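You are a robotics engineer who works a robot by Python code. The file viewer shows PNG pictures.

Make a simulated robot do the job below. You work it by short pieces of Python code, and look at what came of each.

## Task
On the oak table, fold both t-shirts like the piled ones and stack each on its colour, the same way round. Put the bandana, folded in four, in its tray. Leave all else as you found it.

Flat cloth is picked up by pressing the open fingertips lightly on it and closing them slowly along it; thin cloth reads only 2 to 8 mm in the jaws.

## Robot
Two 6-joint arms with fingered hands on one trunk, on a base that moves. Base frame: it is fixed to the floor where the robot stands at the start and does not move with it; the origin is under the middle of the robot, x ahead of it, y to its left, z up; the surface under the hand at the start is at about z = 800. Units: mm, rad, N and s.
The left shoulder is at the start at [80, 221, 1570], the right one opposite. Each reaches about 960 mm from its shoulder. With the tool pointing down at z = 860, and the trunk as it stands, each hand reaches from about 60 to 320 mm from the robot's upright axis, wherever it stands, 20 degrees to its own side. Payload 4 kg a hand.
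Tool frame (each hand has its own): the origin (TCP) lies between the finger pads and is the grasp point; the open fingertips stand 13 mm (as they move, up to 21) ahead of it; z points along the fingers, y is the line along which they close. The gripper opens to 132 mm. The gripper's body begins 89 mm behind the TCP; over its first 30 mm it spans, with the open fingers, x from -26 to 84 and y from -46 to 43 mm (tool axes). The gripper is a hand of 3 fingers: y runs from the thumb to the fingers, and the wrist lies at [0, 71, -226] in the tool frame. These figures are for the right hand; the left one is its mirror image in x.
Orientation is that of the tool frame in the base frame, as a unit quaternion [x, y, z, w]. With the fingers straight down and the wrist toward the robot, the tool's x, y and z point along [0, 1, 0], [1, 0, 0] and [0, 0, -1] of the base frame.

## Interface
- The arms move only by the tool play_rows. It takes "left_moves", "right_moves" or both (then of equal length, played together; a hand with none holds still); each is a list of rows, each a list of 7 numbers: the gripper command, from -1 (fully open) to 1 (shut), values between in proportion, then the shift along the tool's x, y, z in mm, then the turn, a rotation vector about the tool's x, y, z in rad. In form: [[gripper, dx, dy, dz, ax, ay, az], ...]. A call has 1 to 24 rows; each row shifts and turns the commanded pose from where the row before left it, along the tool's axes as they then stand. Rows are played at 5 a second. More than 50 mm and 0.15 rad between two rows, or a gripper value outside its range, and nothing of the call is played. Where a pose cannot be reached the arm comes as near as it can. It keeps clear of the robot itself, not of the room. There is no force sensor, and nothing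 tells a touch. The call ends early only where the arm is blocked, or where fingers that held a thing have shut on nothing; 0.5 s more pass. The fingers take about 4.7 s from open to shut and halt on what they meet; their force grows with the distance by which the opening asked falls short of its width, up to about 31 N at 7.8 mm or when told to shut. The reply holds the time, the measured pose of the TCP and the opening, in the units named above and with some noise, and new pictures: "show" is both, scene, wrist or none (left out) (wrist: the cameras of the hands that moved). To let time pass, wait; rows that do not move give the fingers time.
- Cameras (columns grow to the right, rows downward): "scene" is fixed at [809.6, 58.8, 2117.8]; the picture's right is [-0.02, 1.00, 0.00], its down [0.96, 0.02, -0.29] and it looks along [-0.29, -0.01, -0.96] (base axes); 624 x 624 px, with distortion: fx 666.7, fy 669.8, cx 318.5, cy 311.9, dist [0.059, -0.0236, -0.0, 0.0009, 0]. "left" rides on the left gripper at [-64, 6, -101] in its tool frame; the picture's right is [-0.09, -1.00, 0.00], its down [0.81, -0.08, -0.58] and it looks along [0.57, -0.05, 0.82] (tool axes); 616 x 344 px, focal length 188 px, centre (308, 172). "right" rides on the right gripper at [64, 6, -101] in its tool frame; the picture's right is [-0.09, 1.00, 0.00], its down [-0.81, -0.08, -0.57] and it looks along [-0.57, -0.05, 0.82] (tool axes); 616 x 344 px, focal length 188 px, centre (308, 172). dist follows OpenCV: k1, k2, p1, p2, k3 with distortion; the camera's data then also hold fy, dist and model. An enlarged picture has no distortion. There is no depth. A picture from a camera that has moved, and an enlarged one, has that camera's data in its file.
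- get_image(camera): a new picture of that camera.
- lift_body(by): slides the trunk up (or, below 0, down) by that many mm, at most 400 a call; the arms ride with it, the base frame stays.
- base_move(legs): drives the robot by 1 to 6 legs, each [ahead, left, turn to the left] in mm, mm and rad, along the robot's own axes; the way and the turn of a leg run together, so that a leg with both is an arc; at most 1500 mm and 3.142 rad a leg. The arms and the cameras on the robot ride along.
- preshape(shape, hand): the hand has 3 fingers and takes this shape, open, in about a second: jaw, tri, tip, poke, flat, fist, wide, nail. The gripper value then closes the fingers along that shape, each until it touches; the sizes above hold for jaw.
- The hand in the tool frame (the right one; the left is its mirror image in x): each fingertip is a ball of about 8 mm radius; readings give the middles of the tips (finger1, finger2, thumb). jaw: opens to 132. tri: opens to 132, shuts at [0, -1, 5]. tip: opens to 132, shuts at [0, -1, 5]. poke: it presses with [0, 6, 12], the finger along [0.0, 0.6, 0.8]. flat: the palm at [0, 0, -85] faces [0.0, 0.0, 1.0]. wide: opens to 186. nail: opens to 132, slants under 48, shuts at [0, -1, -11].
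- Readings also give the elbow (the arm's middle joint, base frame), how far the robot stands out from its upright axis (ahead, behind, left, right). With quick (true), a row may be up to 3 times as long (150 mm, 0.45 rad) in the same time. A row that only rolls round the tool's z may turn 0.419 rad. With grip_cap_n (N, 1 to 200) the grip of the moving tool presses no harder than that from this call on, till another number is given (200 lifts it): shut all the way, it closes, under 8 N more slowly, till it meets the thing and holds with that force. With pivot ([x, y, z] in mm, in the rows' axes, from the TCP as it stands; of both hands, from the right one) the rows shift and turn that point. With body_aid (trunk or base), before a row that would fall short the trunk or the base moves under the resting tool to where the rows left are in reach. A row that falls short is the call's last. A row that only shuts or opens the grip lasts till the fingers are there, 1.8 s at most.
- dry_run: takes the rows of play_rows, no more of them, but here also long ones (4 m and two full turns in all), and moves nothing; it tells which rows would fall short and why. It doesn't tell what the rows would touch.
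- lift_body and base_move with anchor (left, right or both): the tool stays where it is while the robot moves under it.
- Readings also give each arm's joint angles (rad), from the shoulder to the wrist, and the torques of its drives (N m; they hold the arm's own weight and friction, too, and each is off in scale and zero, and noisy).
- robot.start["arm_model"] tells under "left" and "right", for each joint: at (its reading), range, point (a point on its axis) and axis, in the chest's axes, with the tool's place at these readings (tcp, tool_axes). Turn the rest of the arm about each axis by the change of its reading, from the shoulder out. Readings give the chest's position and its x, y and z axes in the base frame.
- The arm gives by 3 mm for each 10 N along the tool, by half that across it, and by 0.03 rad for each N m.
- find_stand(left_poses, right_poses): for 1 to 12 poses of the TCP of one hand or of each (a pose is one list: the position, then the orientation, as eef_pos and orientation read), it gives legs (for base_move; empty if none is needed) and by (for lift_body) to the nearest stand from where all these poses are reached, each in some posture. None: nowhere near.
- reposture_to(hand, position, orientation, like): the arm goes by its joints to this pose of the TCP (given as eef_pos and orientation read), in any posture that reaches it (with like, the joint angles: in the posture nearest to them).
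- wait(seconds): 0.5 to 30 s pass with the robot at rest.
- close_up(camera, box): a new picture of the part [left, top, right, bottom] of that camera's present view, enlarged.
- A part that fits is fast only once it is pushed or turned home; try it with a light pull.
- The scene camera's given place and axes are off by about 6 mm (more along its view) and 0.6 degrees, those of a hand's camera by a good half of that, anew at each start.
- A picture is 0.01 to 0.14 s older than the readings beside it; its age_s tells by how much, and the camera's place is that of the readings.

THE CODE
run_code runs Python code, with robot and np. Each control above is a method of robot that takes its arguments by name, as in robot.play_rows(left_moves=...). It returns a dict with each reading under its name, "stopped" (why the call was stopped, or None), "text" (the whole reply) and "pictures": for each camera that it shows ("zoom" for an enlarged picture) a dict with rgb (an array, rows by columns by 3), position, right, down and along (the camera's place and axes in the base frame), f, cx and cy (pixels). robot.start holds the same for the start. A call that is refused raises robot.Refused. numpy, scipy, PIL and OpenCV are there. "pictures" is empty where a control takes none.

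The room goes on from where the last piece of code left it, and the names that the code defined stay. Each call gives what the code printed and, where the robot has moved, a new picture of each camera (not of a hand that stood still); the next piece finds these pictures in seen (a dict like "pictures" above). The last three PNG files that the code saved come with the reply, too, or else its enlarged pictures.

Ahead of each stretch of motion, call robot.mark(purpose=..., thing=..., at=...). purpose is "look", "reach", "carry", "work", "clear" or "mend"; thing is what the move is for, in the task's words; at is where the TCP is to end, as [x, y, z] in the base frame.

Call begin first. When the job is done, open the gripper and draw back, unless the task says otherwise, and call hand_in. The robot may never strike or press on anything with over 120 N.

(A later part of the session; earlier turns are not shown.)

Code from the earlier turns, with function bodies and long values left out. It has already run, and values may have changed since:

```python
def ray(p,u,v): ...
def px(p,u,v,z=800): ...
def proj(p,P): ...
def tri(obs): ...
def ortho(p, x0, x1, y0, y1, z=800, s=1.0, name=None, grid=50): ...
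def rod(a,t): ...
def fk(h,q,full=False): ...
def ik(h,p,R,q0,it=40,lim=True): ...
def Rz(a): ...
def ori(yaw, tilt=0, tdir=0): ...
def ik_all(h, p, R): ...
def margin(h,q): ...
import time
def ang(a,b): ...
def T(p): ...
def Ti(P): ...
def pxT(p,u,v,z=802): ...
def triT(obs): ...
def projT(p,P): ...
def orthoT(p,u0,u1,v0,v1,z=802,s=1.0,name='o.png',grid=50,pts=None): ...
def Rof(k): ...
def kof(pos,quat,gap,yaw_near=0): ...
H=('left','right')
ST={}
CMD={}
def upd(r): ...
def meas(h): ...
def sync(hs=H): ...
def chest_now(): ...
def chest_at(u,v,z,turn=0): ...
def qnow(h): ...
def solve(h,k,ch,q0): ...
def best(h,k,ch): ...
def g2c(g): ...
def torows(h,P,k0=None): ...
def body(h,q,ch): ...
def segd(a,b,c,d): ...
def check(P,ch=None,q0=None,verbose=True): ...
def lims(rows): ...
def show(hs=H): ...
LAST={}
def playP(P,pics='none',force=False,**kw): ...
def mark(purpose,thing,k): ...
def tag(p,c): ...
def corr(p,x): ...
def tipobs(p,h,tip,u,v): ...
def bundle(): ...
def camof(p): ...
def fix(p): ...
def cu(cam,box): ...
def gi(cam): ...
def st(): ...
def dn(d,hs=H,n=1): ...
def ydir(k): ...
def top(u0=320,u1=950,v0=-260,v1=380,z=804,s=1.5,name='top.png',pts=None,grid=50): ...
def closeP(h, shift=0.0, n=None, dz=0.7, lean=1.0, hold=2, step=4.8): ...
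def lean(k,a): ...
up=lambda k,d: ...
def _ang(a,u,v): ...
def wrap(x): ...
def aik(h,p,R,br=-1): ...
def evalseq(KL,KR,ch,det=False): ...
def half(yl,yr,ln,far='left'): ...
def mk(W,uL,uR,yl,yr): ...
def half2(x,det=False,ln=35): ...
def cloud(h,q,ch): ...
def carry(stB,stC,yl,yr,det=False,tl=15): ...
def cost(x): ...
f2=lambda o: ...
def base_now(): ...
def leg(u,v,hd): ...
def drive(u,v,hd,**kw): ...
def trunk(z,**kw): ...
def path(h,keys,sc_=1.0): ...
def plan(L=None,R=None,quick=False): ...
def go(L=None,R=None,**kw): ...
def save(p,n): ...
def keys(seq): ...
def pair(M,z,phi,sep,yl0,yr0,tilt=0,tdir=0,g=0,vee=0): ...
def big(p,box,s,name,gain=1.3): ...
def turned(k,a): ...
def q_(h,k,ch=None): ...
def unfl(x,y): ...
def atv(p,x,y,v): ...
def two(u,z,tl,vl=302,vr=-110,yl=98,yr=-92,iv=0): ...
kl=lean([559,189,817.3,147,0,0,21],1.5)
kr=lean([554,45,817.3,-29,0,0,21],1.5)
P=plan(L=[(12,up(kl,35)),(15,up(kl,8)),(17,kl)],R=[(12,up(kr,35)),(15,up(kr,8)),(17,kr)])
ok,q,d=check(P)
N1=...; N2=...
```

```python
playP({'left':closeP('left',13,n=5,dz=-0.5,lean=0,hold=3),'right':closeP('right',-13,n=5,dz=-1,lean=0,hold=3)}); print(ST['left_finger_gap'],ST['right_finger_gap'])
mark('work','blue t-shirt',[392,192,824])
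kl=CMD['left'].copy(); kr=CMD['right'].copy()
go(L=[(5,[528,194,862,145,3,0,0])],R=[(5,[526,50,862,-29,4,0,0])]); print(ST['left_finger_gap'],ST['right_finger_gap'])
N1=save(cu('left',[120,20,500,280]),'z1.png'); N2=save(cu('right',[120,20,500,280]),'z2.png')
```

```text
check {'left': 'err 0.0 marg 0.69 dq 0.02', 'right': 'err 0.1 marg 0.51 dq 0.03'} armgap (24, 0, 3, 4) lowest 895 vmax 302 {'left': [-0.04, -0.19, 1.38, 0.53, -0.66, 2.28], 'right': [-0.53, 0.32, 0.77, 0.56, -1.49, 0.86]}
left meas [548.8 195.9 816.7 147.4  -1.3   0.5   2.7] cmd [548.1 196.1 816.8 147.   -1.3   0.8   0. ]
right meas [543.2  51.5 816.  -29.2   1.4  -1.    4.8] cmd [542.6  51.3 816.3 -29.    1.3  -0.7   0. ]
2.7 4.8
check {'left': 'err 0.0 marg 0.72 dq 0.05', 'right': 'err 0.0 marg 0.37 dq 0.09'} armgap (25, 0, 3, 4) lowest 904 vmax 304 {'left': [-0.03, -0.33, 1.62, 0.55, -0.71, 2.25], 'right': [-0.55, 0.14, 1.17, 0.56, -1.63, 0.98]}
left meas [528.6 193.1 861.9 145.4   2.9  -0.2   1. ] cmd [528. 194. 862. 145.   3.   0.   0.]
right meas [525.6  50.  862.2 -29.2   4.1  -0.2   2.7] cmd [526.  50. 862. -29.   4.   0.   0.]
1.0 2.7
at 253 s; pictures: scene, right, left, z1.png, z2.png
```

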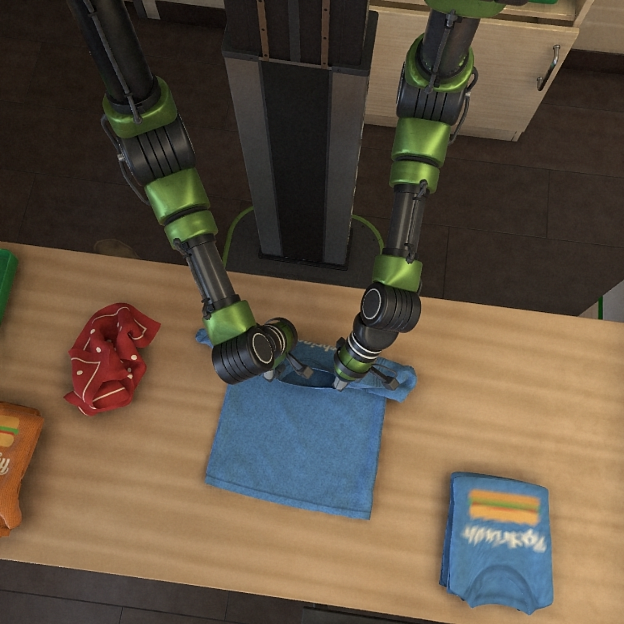

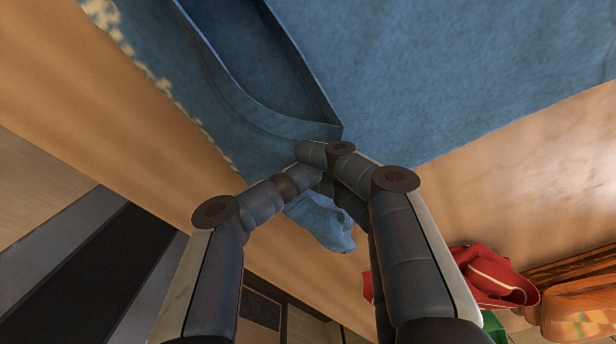

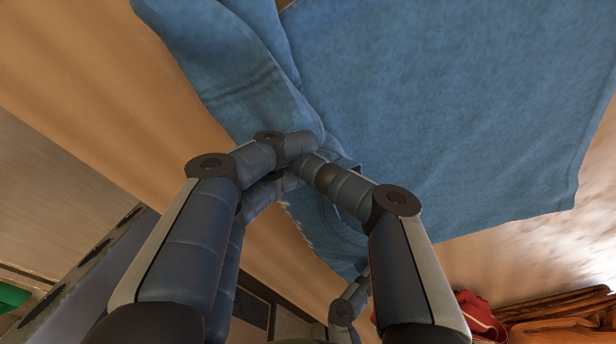

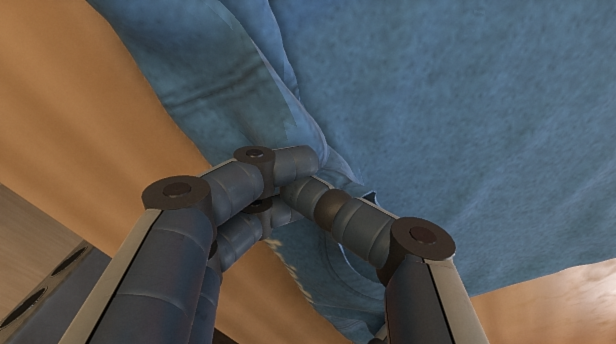

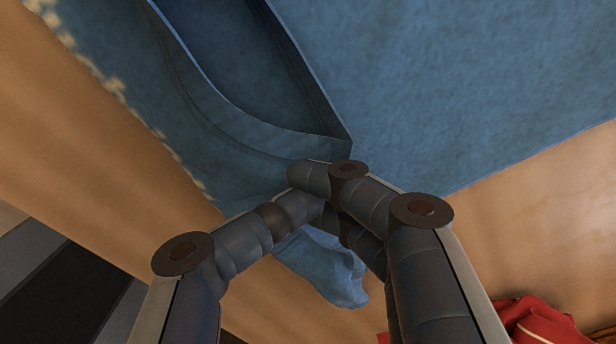

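```python
go(L=[(4,[472,192,882,142,10,0,0]),(8,[420,191,858,137,17,0,0]),(11,[390,190,826,133,21,0,0])],R=[(4,[470,50,882,-29,14,0,0]),(8,[417,50,858,-29,24,0,0]),(11,[386,50,826,-29,30,0,0])]); print(ST['left_finger_gap'],ST['right_finger_gap'])
t=top(310,840,-220,420,806,1.6)
```

```text
check {'left': 'err 0.0 marg 0.48 dq 0.19', 'right': 'err 0.0 marg 0.38 dq 0.10'} armgap (19, 10, 3, 4) lowest 888 vmax 318 {'left': [-0.08, -0.67, 1.57, 1.6, -0.42, 0.91], 'right': [-1.11, -0.28, 1.49, 0.29, -0.99, 1.38]}
left meas [390.5 187.3 826.3 133.4  21.   -0.1   1. ] cmd [390. 190. 826. 133.  21.   0.   0.]
right meas [385.5  50.9 825.6 -29.2  30.    0.2   2.7] cmd [386.  50. 826. -29.  30.   0.   0.]
1.0 2.7
at 257 s; pictures: scene, right, left, top.png
```

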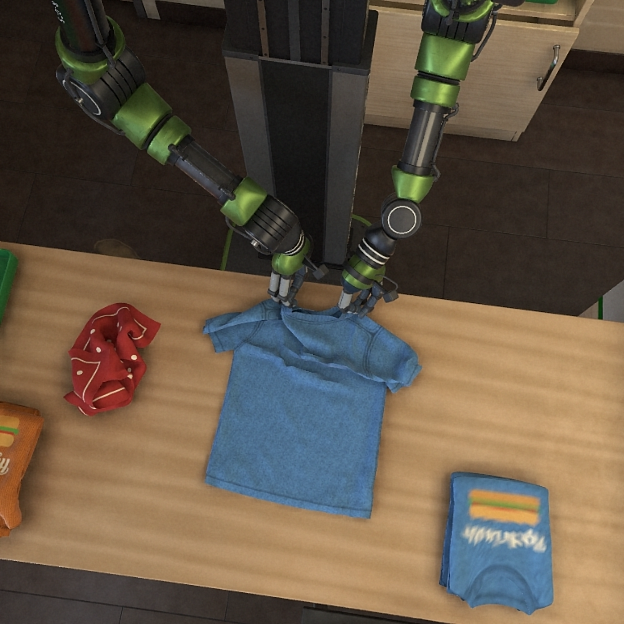

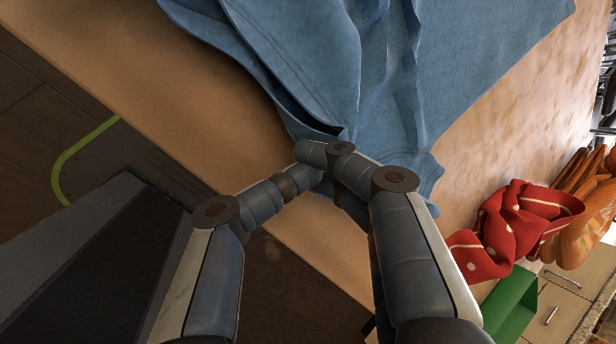

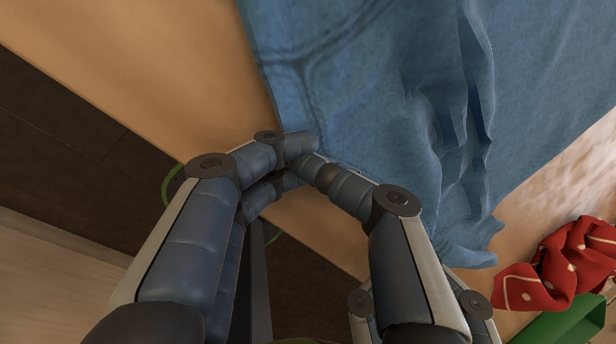

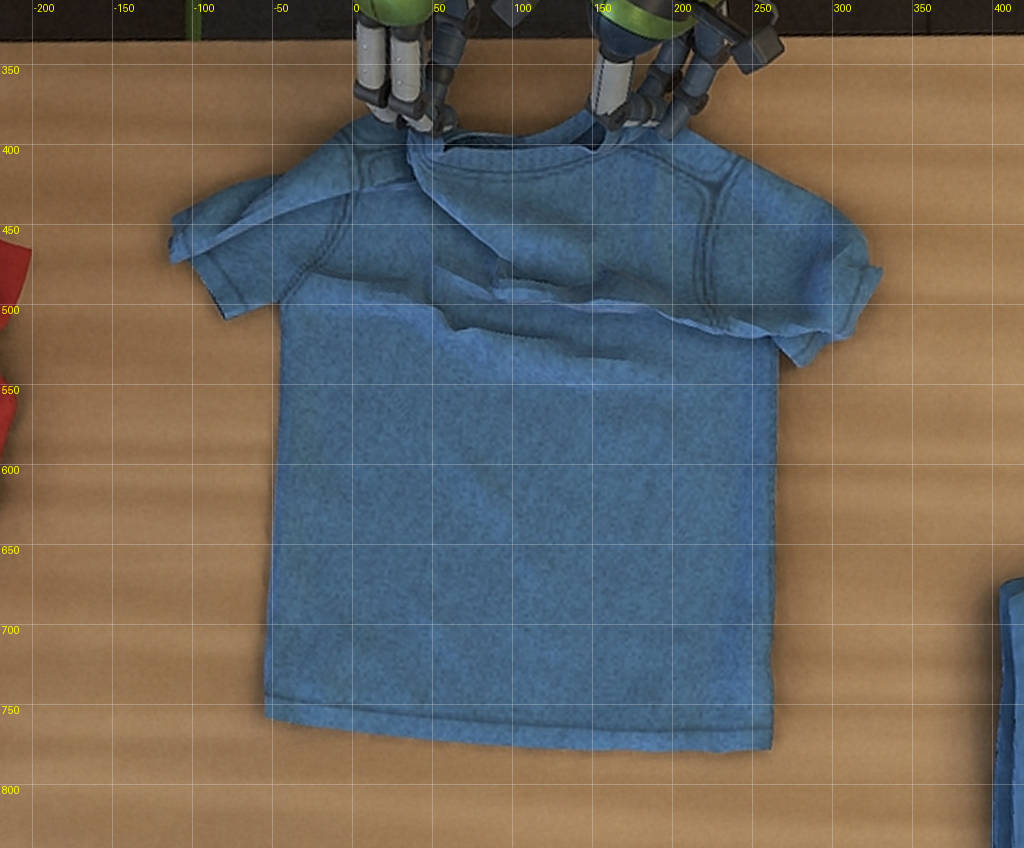

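```python
mark('clear','blue t-shirt',[385,190,875])
sync(); CMD['left'][6]=CMD['right'][6]=0
go(L=[(2,[380,189,824,133,20,0,0]),(6,[374,190,828,132,15,0,18]),(9,[356,194,836,128,8,0,20]),(14,[385,205,885,110,4,0,22])],R=[(2,[376,49,824,-29,27,0,0]),(6,[370,48,828,-31,20,0,18]),(9,[352,44,836,-40,10,0,20]),(14,[385,15,885,-70,6,0,22])])
t=top(310,840,-220,420,806,1.6); N1=save(cu('left',[120,0,616,280]),'z1.png'); N2=save(cu('right',[0,0,500,280]),'z2.png')
```

```text
check {'left': 'err 0.0 marg 0.46 dq 0.11', 'right': 'err 0.0 marg 0.76 dq 0.08'} armgap (18, 0, 3, 4) lowest 888 vmax 333 {'left': [0.22, -0.62, 1.87, 0.77, -1.19, 1.41], 'right': [-0.72, -0.38, 1.75, 0.66, -1.11, 1.67]}
left meas [385.2 204.8 885.1 110.2   4.3   0.3  21.1] cmd [385. 205. 885. 110.   4.   0.  22.]
right meas [384.8  14.8 884.9 -70.1   6.2  -0.3  20.7] cmd [385.  15. 885. -70.   6.   0.  22.]
at 260 s; pictures: scene, right, left, top.png, z1.png, z2.png
```

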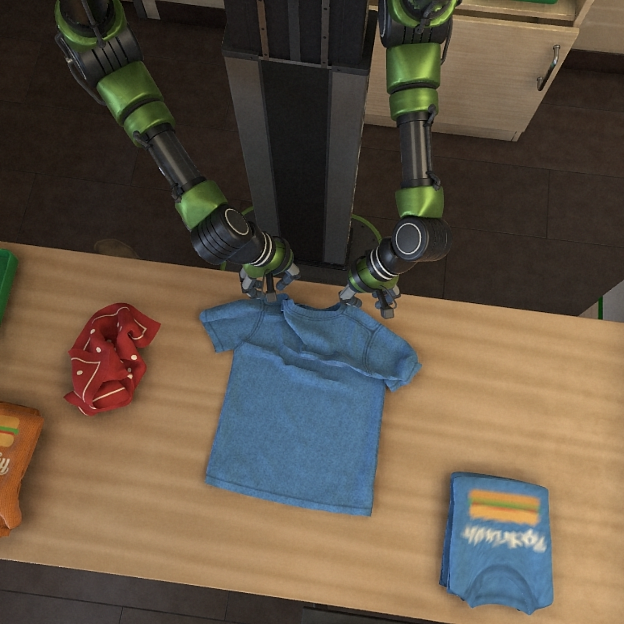

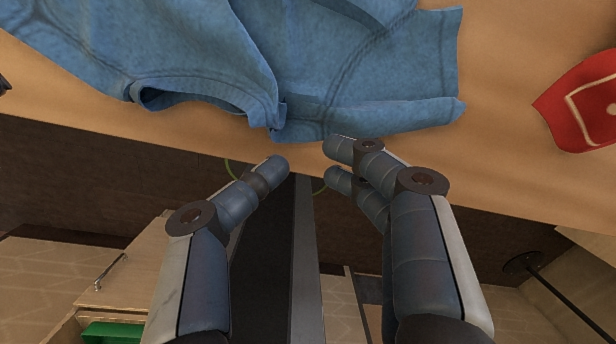

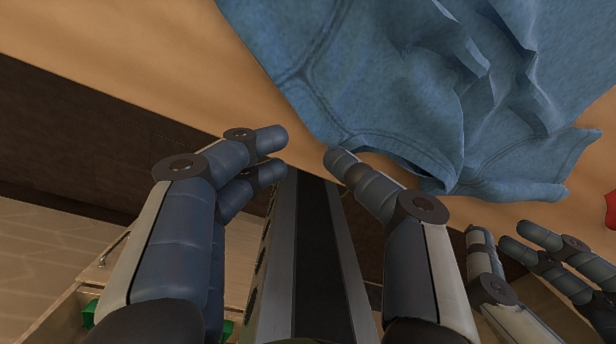

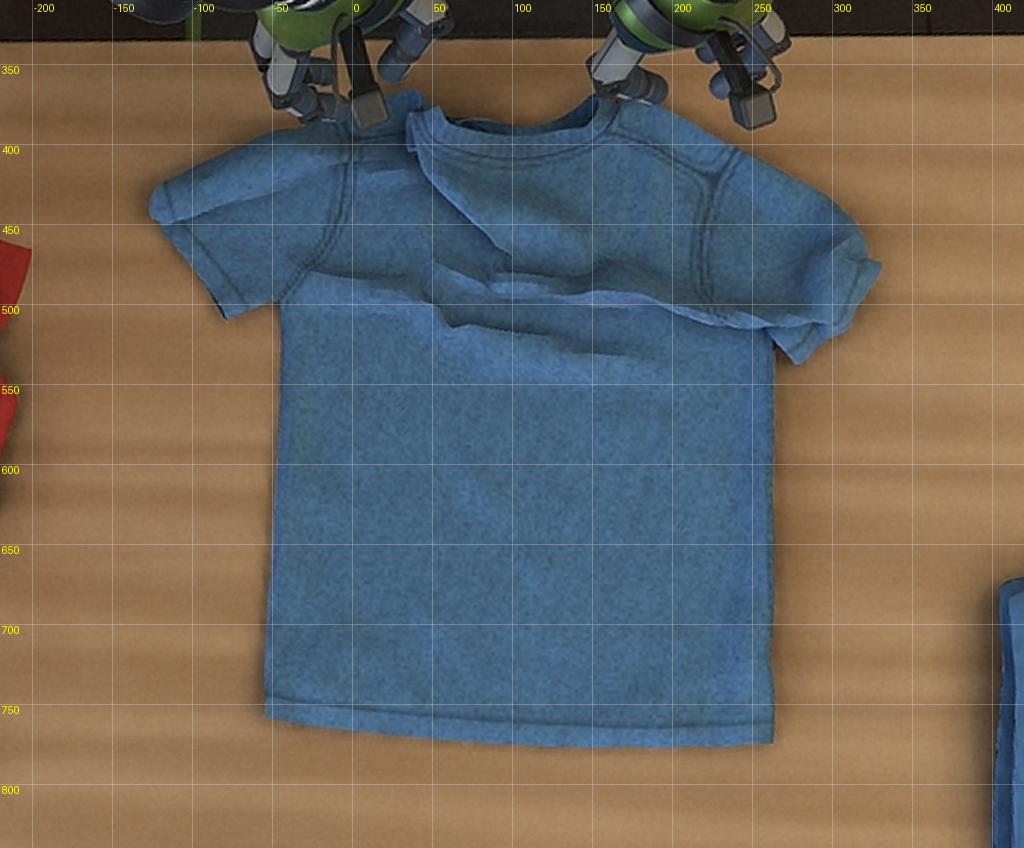

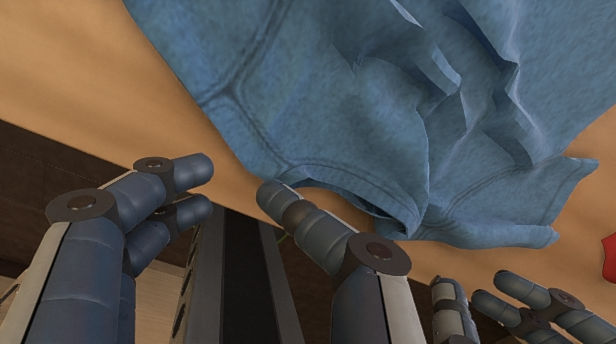

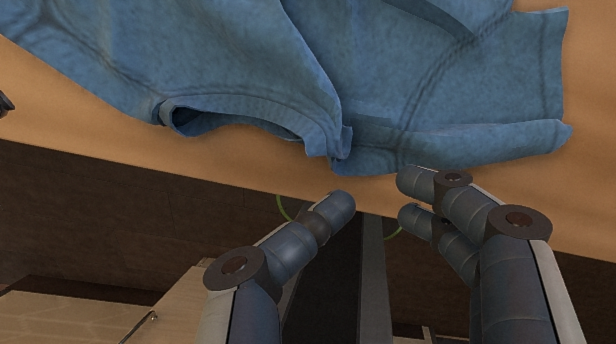

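```python
N2=save(cu('right',[230,50,480,190]),'z2.png'); orthoT(N2,340,480,-140,80,808,4.5,'r.png',10); N3=save(cu('scene',[195,280,305,370]),'z3.png')
```

```text
at 260 s; pictures: z2.png, r.png, z3.png
```

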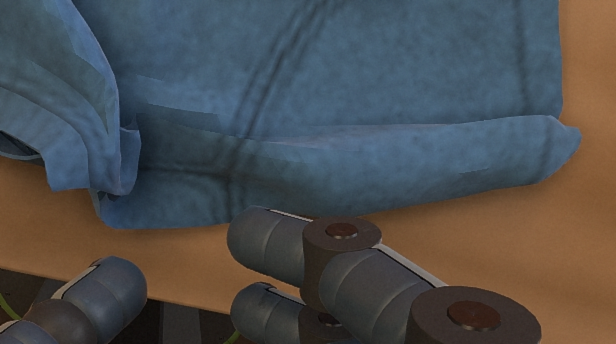

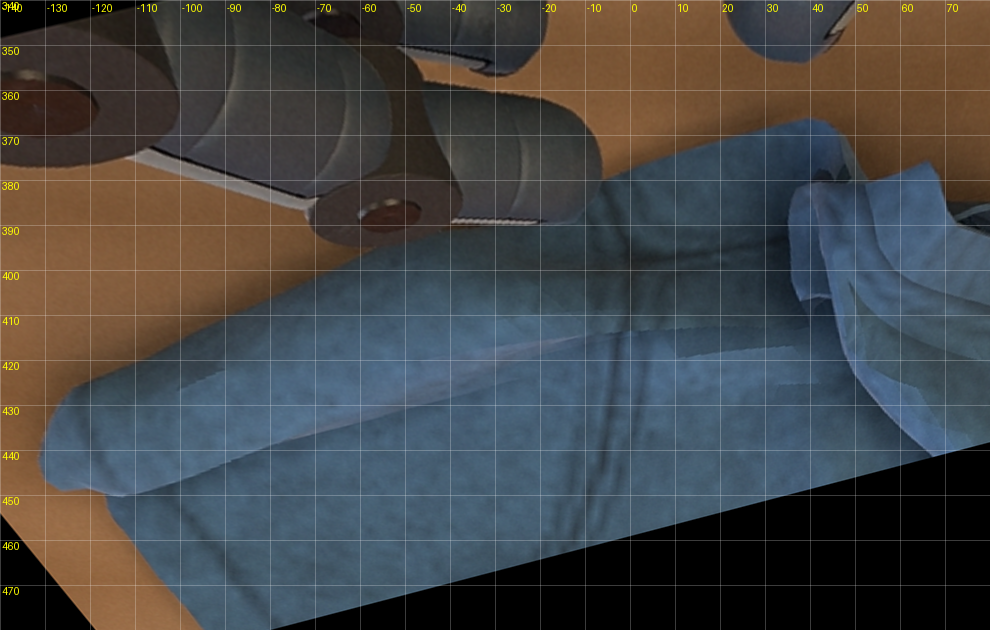

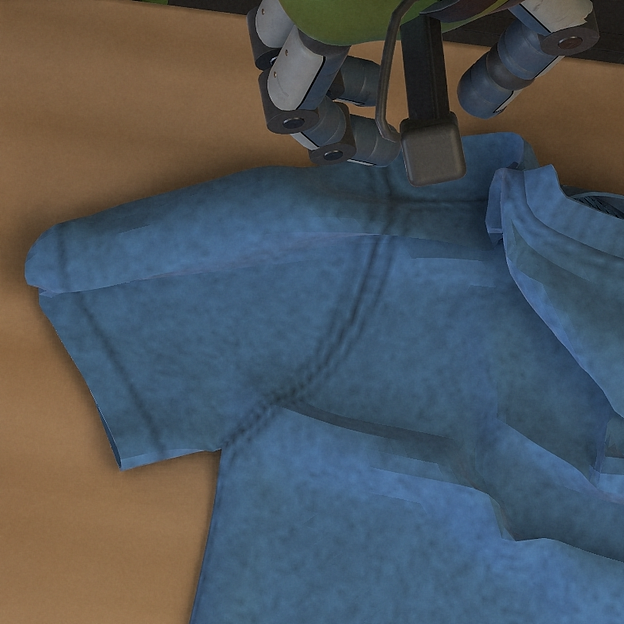

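```python
kl=lean([420,226,816.8,150,0,0,21],1.5); kr=lean([398,-2,816.5,-15,0,0,21],1.5)
mark('mend','blue t-shirt',[386,244,822])
go(L=[(7,up(kl,32)),(9,up(kl,9)),(11,kl)],R=[(7,up(kr,32)),(9,up(kr,9)),(11,kr)]); st()
playP({h:closeP(h,0,n=5,dz=-0.5,lean=0,hold=3) for h in H}); print(ST['left_finger_gap'],ST['right_finger_gap'])
go(L=[(3,[408,232,834,148,4,0,0]),(8,[384,244,828,146,10,0,0])],R=[(3,[390,-14,834,-15,5,0,0]),(8,[368,-34,828,-15,14,0,0])]); print(ST['left_finger_gap'],ST['right_finger_gap'])
t=top(310,840,-220,420,806,1.6)
```

```text
check {'left': 'err 0.1 marg 0.54 dq 0.10', 'right': 'err 0.1 marg 0.26 dq 0.15'} armgap (94, 7, 3, 4) lowest 895 vmax 333 {'left': [0.11, -0.5, 1.6, 0.65, -0.64, 2.08], 'right': [-0.64, -0.11, 1.31, 0.51, -1.65, 0.81]}
left meas [420.6 226.8 817.3 149.8  -1.2   1.   20.7] cmd [420.  226.  816.8 150.   -1.3   0.7  21. ]
right meas [398.6  -1.8 816.9 -15.1   1.6  -0.4  21.1] cmd [398.   -2.  816.5 -15.    1.4  -0.4  21. ]
  left dz 0.5 z 817.3 gap 20.7 [[-12.1, 19.8, 5.2], [12.0, 18.3, 4.9], [-0.6, -20.4, 4.0]] [0.22, -1.94, -0.29, 5.62, 0.23, 0.3, 0.02]
  right dz 0.4 z 816.9 gap 21.1 [[12.0, 19.1, 5.0], [-12.0, 19.8, 4.8], [-0.1, -20.3, 4.4]] [-3.13, 4.56, -1.98, 7.13, 0.46, -0.75, -0.05]
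check {'left': 'err 0.0 marg 0.65 dq 0.02', 'right': 'err 0.0 marg 0.36 dq 0.01'} armgap (95, 7, 3, 4) lowest 895 vmax 320 {'left': [0.11, -0.5, 1.6, 0.65, -0.63, 2.08], 'right': [-0.64, -0.11, 1.31, 0.51, -1.65, 0.81]}
left meas [420.7 226.5 816.1 149.8  -1.    1.    5.1] cmd [420.  226.  816.3 150.   -1.3   0.7   0. ]
right meas [398.4  -1.8 816.4 -15.2   1.4  -0.4   3.1] cmd [398.   -2.  816.  -15.    1.4  -0.4   0. ]
5.1 3.1
check {'left': 'err 0.0 marg 0.51 dq 0.10', 'right': 'err 0.0 marg 0.35 dq 0.06'} armgap (102, 0, 3, 4) lowest 903 vmax 346 {'left': [0.55, -0.64, 1.64, 1.07, -0.83, 1.28], 'right': [-0.74, -0.35, 1.57, 0.42, -1.46, 0.87]}
left meas [404.8 233.5 834.5 147.8   5.1   0.2   4.4] cmd [384. 244. 828. 146.  10.   0.   0.]
right meas [383.  -22.  833.9 -15.2   8.1  -0.1   2.7] cmd [368. -34. 828. -15.  14.   0.   0.]
4.4 2.7
at 268 s; pictures: scene, right, left, top.png
```

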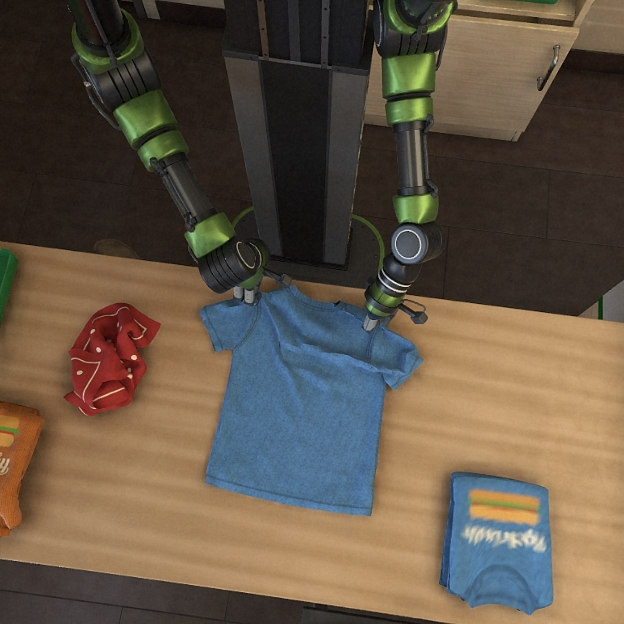

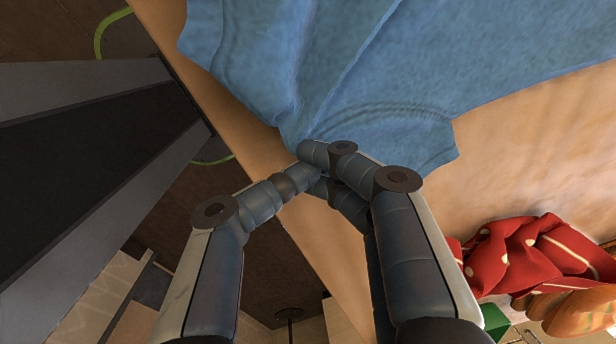

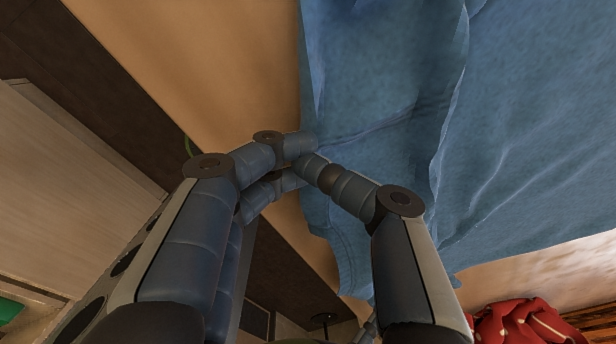

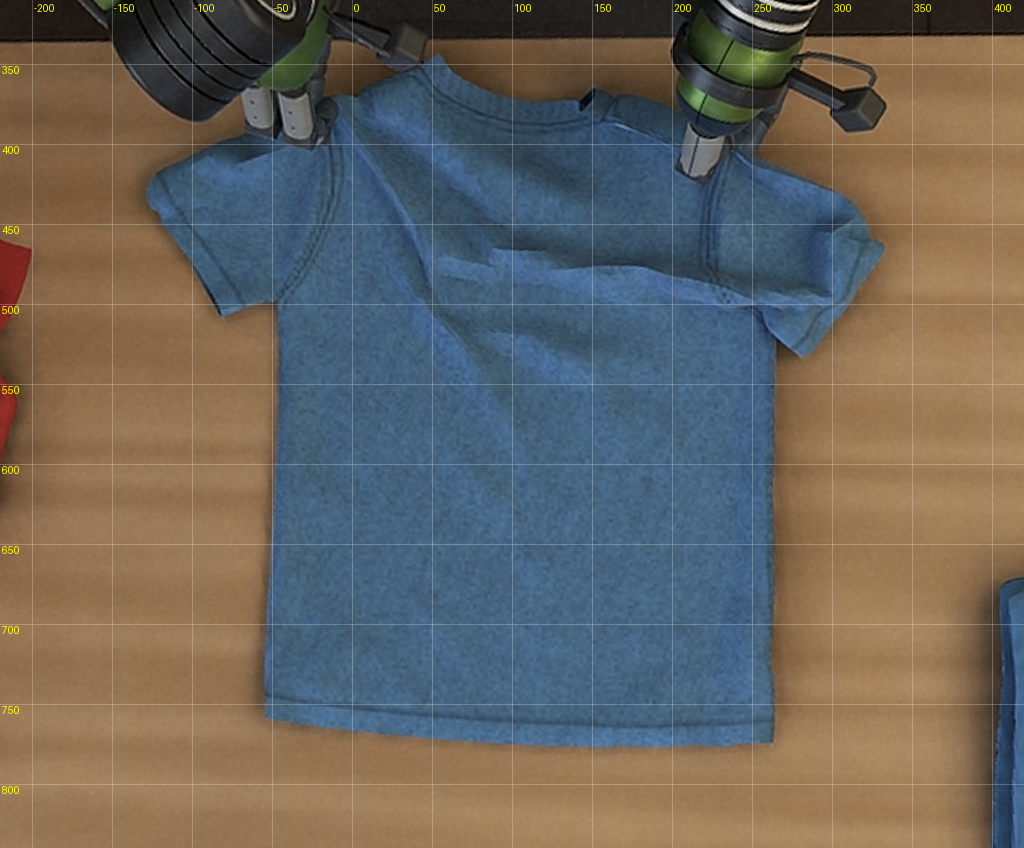

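```python
sync()
for h in ('left','right'):
    print(h, np.round(CMD[h],1) if h in CMD else None)
print(CMD.keys())
print(base_now(), chest_now())
top(300,960,-450,650,803,1.0)
```

```text
left [404.8 233.5 834.5 147.8   5.1   0.2   0. ]
right [383.  -22.  833.9 -15.2   8.1  -0.1   0. ]
dict_keys(['left', 'right'])
(np.float64(145.75322877935758), np.float64(20.991576891511585), np.float64(-0.6765639981614555)) (array([ 145.2,    7.6, 1579.8]), array([[ 1. ,  0.1,  0. ],
       [-0.1,  1. , -0. ],
       [-0. ,  0. ,  1. ]]))
at 268 s; pictures: top.png
```

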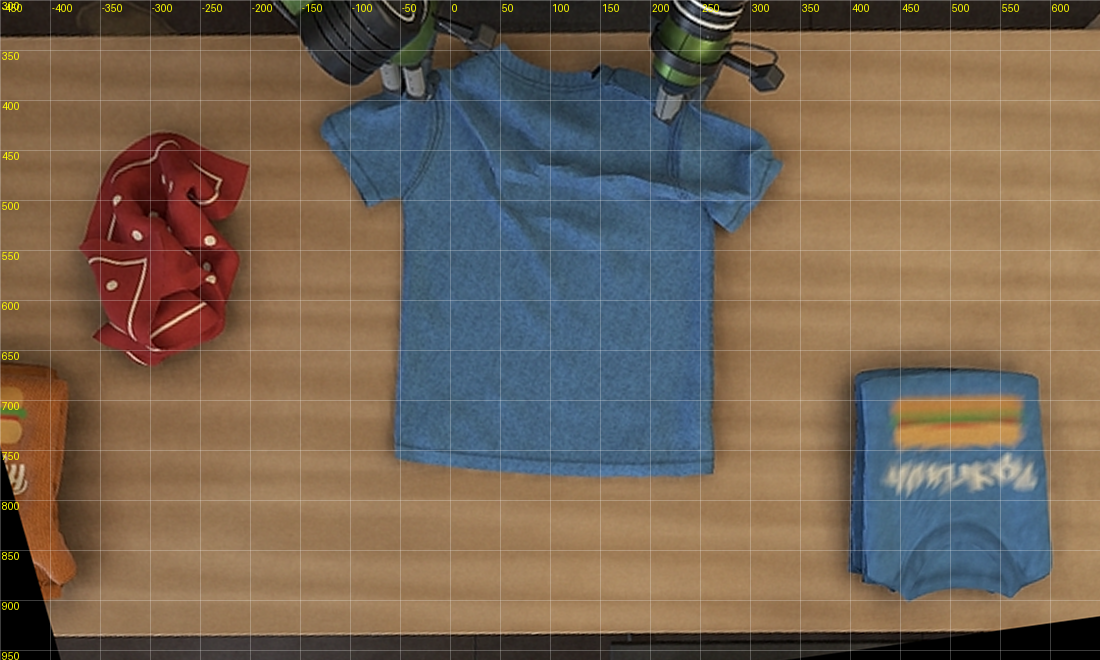

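```python
def playP(P,pics='none',force=False,dry=True,**kw):
    ok,q,d=check(P)
    n=len(next(iter(P.values())))
    for h in P:
        l=lims(torows(h,P[h])); m=3 if kw.get('quick') else 1
        if l[0]>50*m or l[1]>0.15*m: raise Exception('row limit %s %s'%(h,l))
    if not ok and not force: raise Exception('not reachable')
    if dry and not force:
        step=int(np.ceil(n/24)); idx=sorted(set(list(range(step-1,n,step))+[n-1]))[-24:]
        dr=robot.dry_run(**{h+'_moves':torows(h,P[h][idx]) for h in P})['text']
        if not dr.startswith('every'): raise Exception('dry run: '+dr[:600])
    for i in range(0,n,24):
        a={h+'_moves':torows(h,P[h][i:i+24]) for h in P}
        if pics!='none' and i+24>=n: a['show']=pics
        r=upd(robot.play_rows(**a,**kw)); LAST['r']=r
        for h in P: CMD[h]=np.array(P[h][i:i+24][-1])
        if r['stopped'] or 'out of reach' in r['text']:
            print('STOPPED',r['stopped'],r['text']); sync(); show(P); raise Exception('stopped')
    show(P); return r
print(robot.dry_run(left_moves=[[1,0,0,-5,0,0,0]],right_moves=[[1,0,0,-5,0,0,0]])['text'])
```

```text
left hand would fall short: row 1 (row 1: the arm would meet the robot's body; short by 4.0 mm and 0.0 rad; no clear posture reaches the last pose from here; it does with the base 100.0 mm ahead and 0.0 to the left; it does with the tool turned by [-0.035, 0.262, 0.0] rad about the base axes; with body_aid the robot looks for a place from which the rows are in reach)
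left fingertips at the last pose, as now bent (base frame): [[435.0, 197.0, 839.0], [419.0, 179.0, 836.0], [429.0, 186.0, 841.0]]
right fingertips at the last pose, as now bent (base frame): [[384.0, -56.0, 837.0], [374.0, -78.0, 836.0], [377.0, -66.0, 840.0]]
at 268 s; pictures: scene
```

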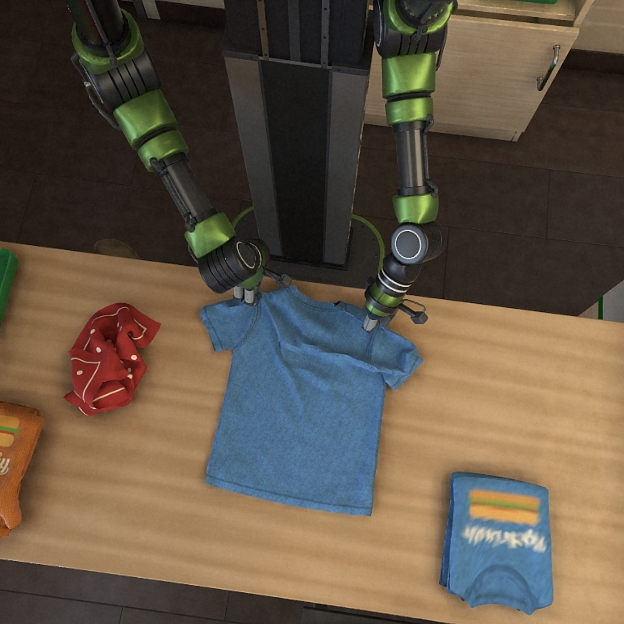

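```python
def elb(h,k,ch):
    c,Rc=ch; q=aik(h,Rc.T@(T(k)-c),Rc.T@Rof(k))
    if q is None: return -999
    p,R,pts,_=fk(h,q,True); e=pts[2]; w=pts[4]
    d=lambda x:np.hypot(max(0,x[0]+20),max(0,abs(x[1])-100))
    return min(d(e),d(w),d((e+w)/2))-75
print(elb('left',CMD['left'],chest_now()),elb('right',CMD['right'],chest_now()))
def flap(side,yn,yf):
    s=1 if side=='R' else -1
    if side=='R': n0,n1,f0,f1=(437,-112),(432,148),(746,-42),(750,80)
    else: n0,n1,f0,f1=(452,325),(440,62),(760,250),(755,140)
    N=[];F=[]
    for t,tl in ((0,0),(0.5,10),(1,32)):
        zn=816+(110 if t==0.5 else 0)+15*t; zf=816+(52 if t==0.5 else 0)+12*t
        N.append(np.r_[np.array(n0)*(1-t)+np.array(n1)*t,zn,yn,0,-s*tl,0]); F.append(np.r_[np.array(f0)*(1-t)+np.array(f1)*t,zf,yf,0,-s*tl,0])
    return N,F
def ev(KL,KR,ch):
    m,g=evalseq(KL,KR,ch); e=min([elb('left',k,ch) for k in KL]+[elb('right',k,ch) for k in KR]); return m,g,e
res=[]
t0=time.time()
for cz in (1440,1500,1560):
  for hd in (-40,-25,-10,0,10,25,40):
    for u in (165,205):
      for v in (-100,-30,40,108,180,250,320):
        ch=chest_at(u,v,cz,hd)
        for far_ in ('left','right'):
          if (far_=='left' and hd>0) or (far_=='right' and hd<0): continue
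          o=[]
          for side in 'RL':
            if far_=='left': N,F=flap(side,-90,90); o.append(ev(F,N,ch))
            else: N,F=flap(side,90,-90); o.append(ev(N,F,ch))
          sc_=[min(a[0]*200,a[1],a[2]+30) for a in o]
          res.append((min(sc_),sc_,cz,hd,u,v,far_,np.round(o,2).tolist()))
print(time.time()-t0)
res.sort(key=lambda x:-x[0])
for r_ in res[:12]: print(r_)
for i in (0,1):
    print('side',i)
    for r_ in sorted(res,key=lambda x:-x[1][i])[:6]: print(r_)
```

```text
1.4371330118814285 89.49604911229133
4.78544282913208
(np.float64(35.22635755849953), [np.float64(48.288202261024246), np.float64(35.22635755849953)], 1560, -40, 165, 180, 'left', [[0.24, 52.4, 49.45], [0.2, 35.23, 56.55]])
(np.float64(34.62652486759205), [np.float64(34.62652486759205), np.float64(49.558996102736245)], 1560, -40, 205, 250, 'left', [[0.17, 75.82, 63.4], [0.25, 54.6, 49.28]])
(np.float64(32.181252248885265), [np.float64(50.11537424046111), np.float64(32.181252248885265)], 1560, 40, 205, -30, 'right', [[0.25, 53.12, 47.63], [0.16, 69.26, 60.69]])
(np.float64(31.999570587396477), [np.float64(31.999570587396477), np.float64(44.04577678009405)], 1560, 40, 165, 40, 'right', [[0.24, 32.0, 48.41], [0.22, 48.89, 51.03]])
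(np.float64(30.86077879248353), [np.float64(44.105069216092915), np.float64(30.86077879248353)], 1560, -25, 205, 108, 'left', [[0.26, 44.11, 42.83], [0.23, 30.86, 51.36]])
(np.float64(28.584362089845598), [np.float64(28.584362089845598), np.float64(42.33804521892907)], 1560, 25, 205, 108, 'right', [[0.26, 28.58, 44.33], [0.25, 42.34, 44.16]])
(np.float64(28.226197991022104), [np.float64(41.76957925149867), np.float64(28.226197991022104)], 1560, -40, 205, 180, 'left', [[0.35, 41.77, 43.91], [0.32, 28.23, 40.29]])
(np.float64(26.45966024375889), [np.float64(26.45966024375889), np.float64(36.7890675104658)], 1560, 40, 205, 40, 'right', [[0.35, 26.46, 34.2], [0.34, 36.79, 42.19]])
(np.float64(23.32166133046649), [np.float64(23.32166133046649), np.float64(27.953969541565733)], 1500, 25, 205, -30, 'right', [[0.12, 45.86, 58.19], [0.14, 59.07, 75.31]])
(np.float64(21.529876064199538), [np.float64(27.786664633668057), np.float64(21.529876064199538)], 1500, -25, 205, 250, 'left', [[0.14, 67.91, 68.1], [0.11, 46.23, 62.56]])
(np.float64(18.28538134281184), [np.float64(18.28538134281184), np.float64(48.9779000783447)], 1560, -25, 205, 180, 'left', [[0.09, 71.21, 60.86], [0.29, 48.98, 50.64]])
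(np.float64(17.215177367295272), [np.float64(17.215177367295272), np.float64(18.0348251120263)], 1560, -25, 165, 108, 'left', [[0.09, 73.38, 55.87], [0.09, 44.27, 71.11]])
side 0
(-969, [np.float64(50.19330641432749), -969], 1560, 40, 165, -30, 'right', [[0.25, 55.07, 54.21], [-0.53, 77.72, -999.0]])
(np.float64(32.181252248885265), [np.float64(50.11537424046111), np.float64(32.181252248885265)], 1560, 40, 205, -30, 'right', [[0.25, 53.12, 47.63], [0.16, 69.26, 60.69]])
(np.float64(35.22635755849953), [np.float64(48.288202261024246), np.float64(35.22635755849953)], 1560, -40, 165, 180, 'left', [[0.24, 52.4, 49.45], [0.2, 35.23, 56.55]])
(np.float64(10.931216639586964), [np.float64(46.07907777038898), np.float64(10.931216639586964)], 1560, 25, 205, 40, 'right', [[0.31, 46.08, 46.72], [0.05, 66.94, 58.37]])
(np.float64(30.86077879248353), [np.float64(44.105069216092915), np.float64(30.86077879248353)], 1560, -25, 205, 108, 'left', [[0.26, 44.11, 42.83], [0.23, 30.86, 51.36]])
(np.float64(28.226197991022104), [np.float64(41.76957925149867), np.float64(28.226197991022104)], 1560, -40, 205, 180, 'left', [[0.35, 41.77, 43.91], [0.32, 28.23, 40.29]])
side 1
(np.float64(34.62652486759205), [np.float64(34.62652486759205), np.float64(49.558996102736245)], 1560, -40, 205, 250, 'left', [[0.17, 75.82, 63.4], [0.25, 54.6, 49.28]])
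(np.float64(18.28538134281184), [np.float64(18.28538134281184), np.float64(48.9779000783447)], 1560, -25, 205, 180, 'left', [[0.09, 71.21, 60.86], [0.29, 48.98, 50.64]])
(-969, [-969, np.float64(46.91447416746948)], 1560, -40, 165, 250, 'left', [[-0.52, 82.65, -999.0], [0.23, 57.31, 61.67]])
(np.float64(31.999570587396477), [np.float64(31.999570587396477), np.float64(44.04577678009405)], 1560, 40, 165, 40, 'right', [[0.24, 32.0, 48.41], [0.22, 48.89, 51.03]])
(np.float64(28.584362089845598), [np.float64(28.584362089845598), np.float64(42.33804521892907)], 1560, 25, 205, 108, 'right', [[0.26, 28.58, 44.33], [0.25, 42.34, 44.16]])
(-969, [-969, np.float64(38.868463803453224)], 1560, -10, 205, 108, 'left', [[-0.53, 101.53, -999.0], [0.19, 53.25, 61.75]])
at 268 s; pictures: none, as the robot has not moved
```

```python
CMD['left'][6]=CMD['right'][6]=0
ch=chest_now()
for k in ([384,246,826,125,3,0,0],[384,246,826,130,0,0,0],[384,246,826,135,0,-5,0],[384,246,826,125,6,-5,0],[370,250,835,120,0,-3,0]): print(k,round(elb('left',np.array(k,float),ch)),q_('left',np.array(k,float)))
LK=[(3,[398,239,832,138,3,-3,0]),(8,[383,245,827,130,3,-5,0])]; RK=[(3,[379,-26,832,-15,10,0,0]),(8,[371,-32,827,-15,14,0,0])]
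P=plan(LK,RK); print([round(elb('left',k,ch)) for k in P['left']])
mark('mend','blue t-shirt',[383,245,827])
playP(P); print(ST['left_finger_gap'],ST['right_finger_gap'])
t=top(310,840,-220,420,806,1.6)
```

```text
[384, 246, 826, 125, 3, 0, 0] -33 ([0.51, -0.55, 1.64, 0.82, -1.12, 1.29], 0.61)
[384, 246, 826, 130, 0, 0, 0] -24 ([0.46, -0.54, 1.64, 0.79, -1.06, 1.44], 0.61)
[384, 246, 826, 135, 0, -5, 0] -38 ([0.58, -0.52, 1.62, 0.85, -1.13, 1.42], 0.63)
[384, 246, 826, 125, 6, -5, 0] -53 ([0.69, -0.53, 1.6, 0.88, -1.26, 1.12], 0.62)
[370, 250, 835, 120, 0, -3, 0] -45 ([0.62, -0.53, 1.66, 0.76, -1.33, 1.23], 0.62)
[-11, -20, -26, -32, -36, -40, -43, -47]
check {'left': 'err 0.0 marg 0.57 dq 0.12', 'right': 'err 0.1 marg 0.42 dq 0.02'} armgap (130, 0, 3, 4) lowest 902 vmax 381 {'left': [0.63, -0.53, 1.62, 0.87, -1.2, 1.27], 'right': [-0.74, -0.34, 1.56, 0.42, -1.46, 0.87]}
Traceback (most recent call last):
  File "code116", line 7, in <module>
    playP(P); print(ST['left_finger_gap'],ST['right_finger_gap'])
    ~~~~~^^^
  File "code114", line 12, in playP
    if not dr.startswith('every'): raise Exception('dry run: '+dr[:600])
                                   ^^^^^^^^^^^^^^^^^^^^^^^^^^^^^^^^^^^^^
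Exception: dry run: left hand would fall short: row 1, 2, 3, 4, 5, 6, 7, 8 (row 1: the arm would meet the robot's body; short by 3.0 mm and 0.07 rad; the last pose is in reach with the trunk moved by -800.0 mm; with body_aid the robot looks for a place from which the rows are in reach)
left fingertips at the last pose, as now bent (base frame): [[418.0, 208.0, 825.0], [397.0, 196.0, 825.0], [409.0, 200.0, 829.0]]
right fingertips at the last pose, as now bent (base frame): [[372.0, -65.0, 826.0], [362.0, -86.0, 824.0], [364.0, -75.0, 829.0]]
at 268 s; pictures: scene
```

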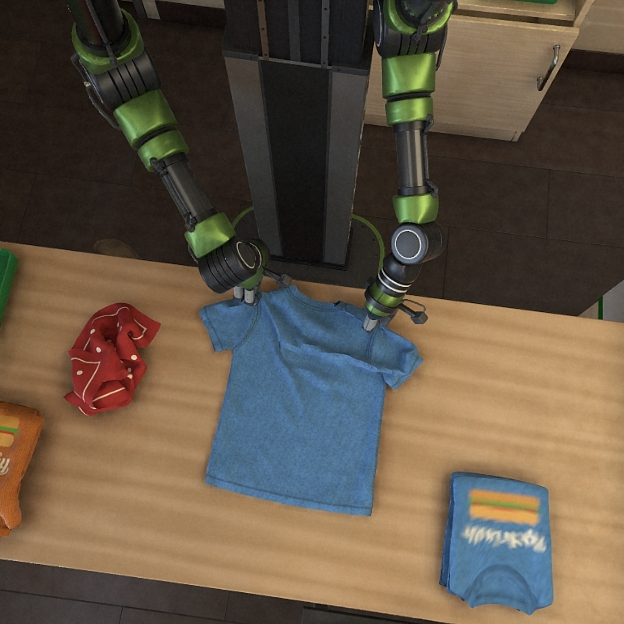

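```python
for k in ([384,246,826,148,0,5,0],[384,246,826,155,0,5,0],[384,246,826,150,-3,8,0],[384,246,826,148,3,10,0],[384,246,826,160,0,3,0]): print(k,round(elb('left',np.array(k,float),ch)),q_('left',np.array(k,float)))
LK=[(3,[399,238,832,149,3,4,0]),(8,[383,245,827,150,0,9,0])]
P=plan(LK,RK); print([round(elb('left',k,ch)) for k in P['left']])
playP(P); print(ST['left_finger_gap'],ST['right_finger_gap'])
t=top(310,840,-220,420,806,1.6)
```

```text
[384, 246, 826, 148, 0, 5, 0] 11 ([0.2, -0.6, 1.68, 0.66, -0.64, 1.92], 0.55)
[384, 246, 826, 155, 0, 5, 0] 23 ([0.13, -0.61, 1.68, 0.56, -0.53, 2.15], 0.54)
[384, 246, 826, 150, -3, 8, 0] 37 ([0.05, -0.58, 1.68, 0.42, -0.6, 2.25], 0.57)
[384, 246, 826, 148, 3, 10, 0] 46 ([0.0, -0.62, 1.68, 0.47, -0.46, 2.17], 0.53)
[384, 246, 826, 160, 0, 3, 0] 18 ([0.15, -0.61, 1.68, 0.58, -0.5, 2.2], 0.54)
[8, 15, 20, 26, 31, 36, 40, 44]
check {'left': 'err 0.0 marg 0.54 dq 0.09', 'right': 'err 0.1 marg 0.42 dq 0.02'} armgap (124, 1, 3, 4) lowest 902 vmax 328 {'left': [0.01, -0.61, 1.69, 0.41, -0.51, 2.27], 'right': [-0.74, -0.34, 1.56, 0.42, -1.46, 0.87]}
left meas [383.4 245.3 826.7 149.9   0.4   9.    4.4] cmd [383. 245. 827. 150.  -0.   9.   0.]
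right meas [371.5 -32.  826.6 -14.8  14.2  -0.3   2.7] cmd [371. -32. 827. -15.  14.   0.   0.]
4.4 2.7
at 270 s; pictures: scene, right, left, top.png
```

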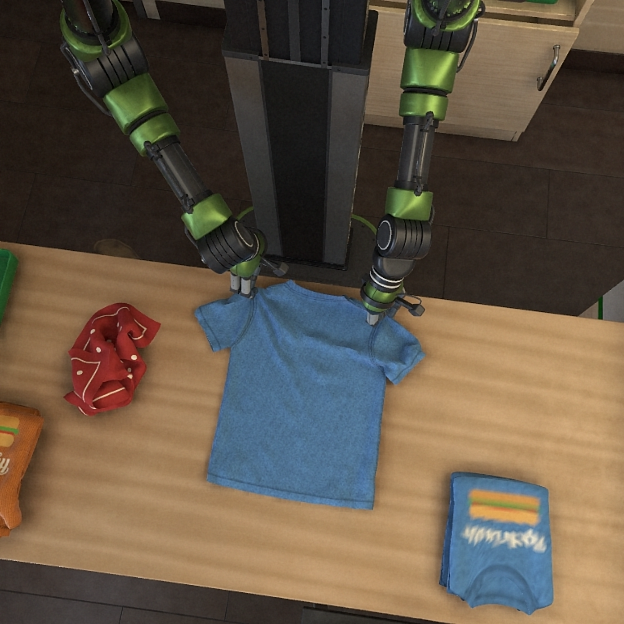

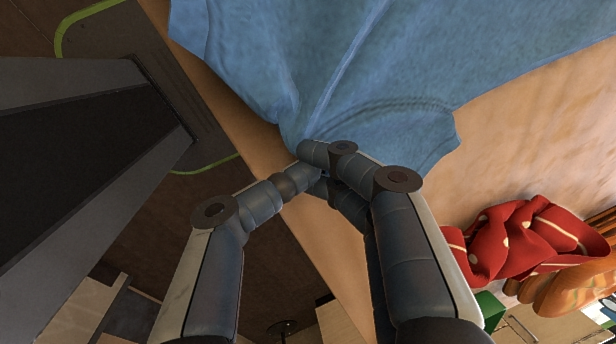

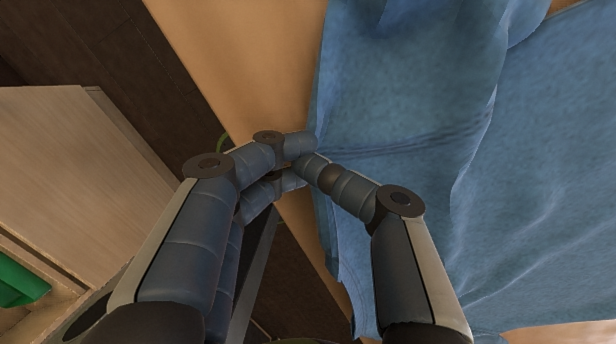

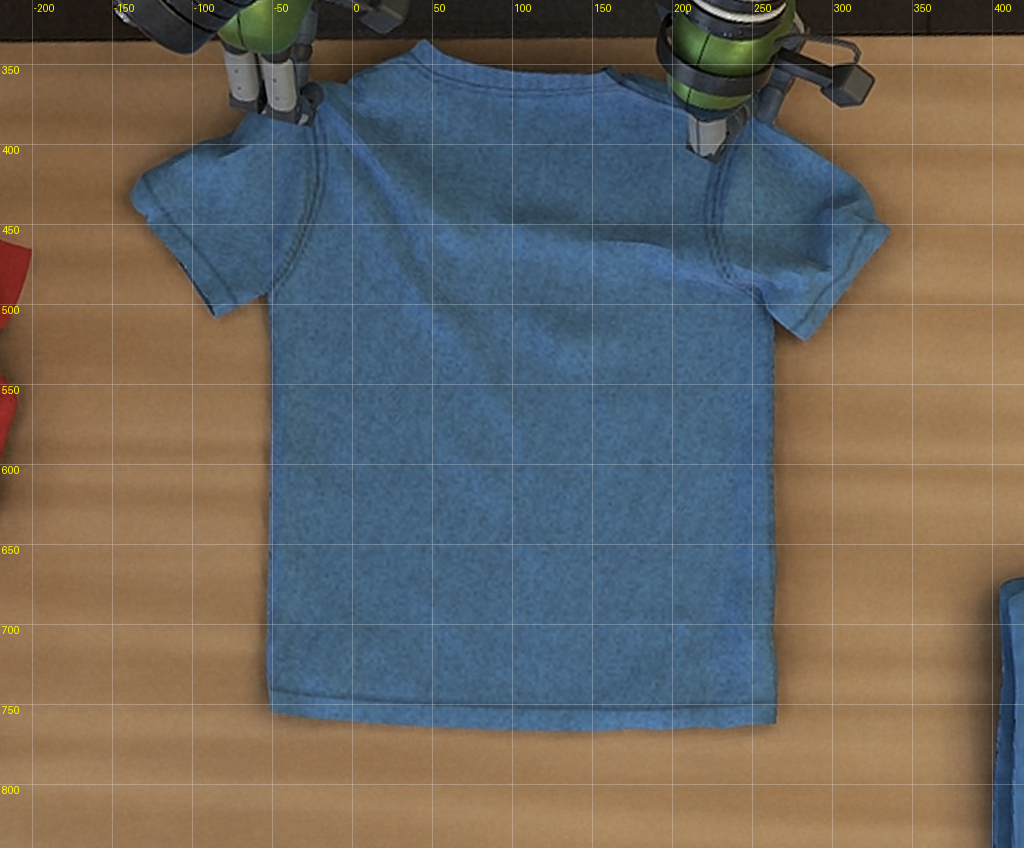

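```python
mark('clear','blue t-shirt',[420,235,890])
LK=[(1,[382,245,826,150,0,9,0]),(5,[377,247,827,150,0,9,18]),(8,[367,251,838,150,-1,10,20]),(13,[420,240,895,142,2,10,20])]
RK=[(1,[370,-32,826,-15,14,0,0]),(5,[366,-34,827,-15,12,0,18]),(8,[356,-38,838,-20,8,0,20]),(13,[395,-70,895,-42,4,0,20])]
P=plan(LK,RK); print([round(elb('left',k,ch)) for k in P['left']]); playP(P)
t=top(310,840,-220,420,806,1.6)
ch2=chest_at(205,125,1575,-26)
for side,yn in (('R',-70),('R',-110),('L',-120),('L',-60)):
    N,F=flap(side,yn,90); print(side,yn,[np.round(ev([f],[n],ch2),2).tolist() for f,n in zip(F,N)])
```

```text
[44, 44, 43, 42, 40, 40, 40, 40, 40, 40, 42, 43, 45]
check {'left': 'err 0.1 marg 0.49 dq 0.06', 'right': 'err 0.1 marg 0.32 dq 0.08'} armgap (127, 1, 3, 4) lowest 901 vmax 315 {'left': [0.0, -0.61, 1.91, 0.38, -0.75, 2.22], 'right': [-0.37, -0.37, 1.78, 0.59, -1.69, 1.05]}
left meas [420.3 240.3 894.9 142.1   2.1  10.1  19.4] cmd [420. 240. 895. 142.   2.  10.  20.]
right meas [394.8 -70.  894.3 -41.8   4.2  -0.   21.4] cmd [395. -70. 895. -42.   4.   0.  20.]
R -70 [[0.21, 223.42, 71.99], [0.38, 129.09, 91.37], [0.19, 53.13, 50.93]]
R -110 [[0.21, 224.82, 60.24], [0.5, 141.34, 84.02], [0.13, 83.54, 40.63]]
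L -120 [[-0.05, 57.79, 37.79], [0.35, 72.49, 73.52], [0.35, 219.31, 75.97]]
L -60 [[-0.02, 26.9, 76.02], [0.58, 66.78, 71.79], [0.35, 218.48, 84.83]]
at 274 s; pictures: scene, right, left, top.png
```

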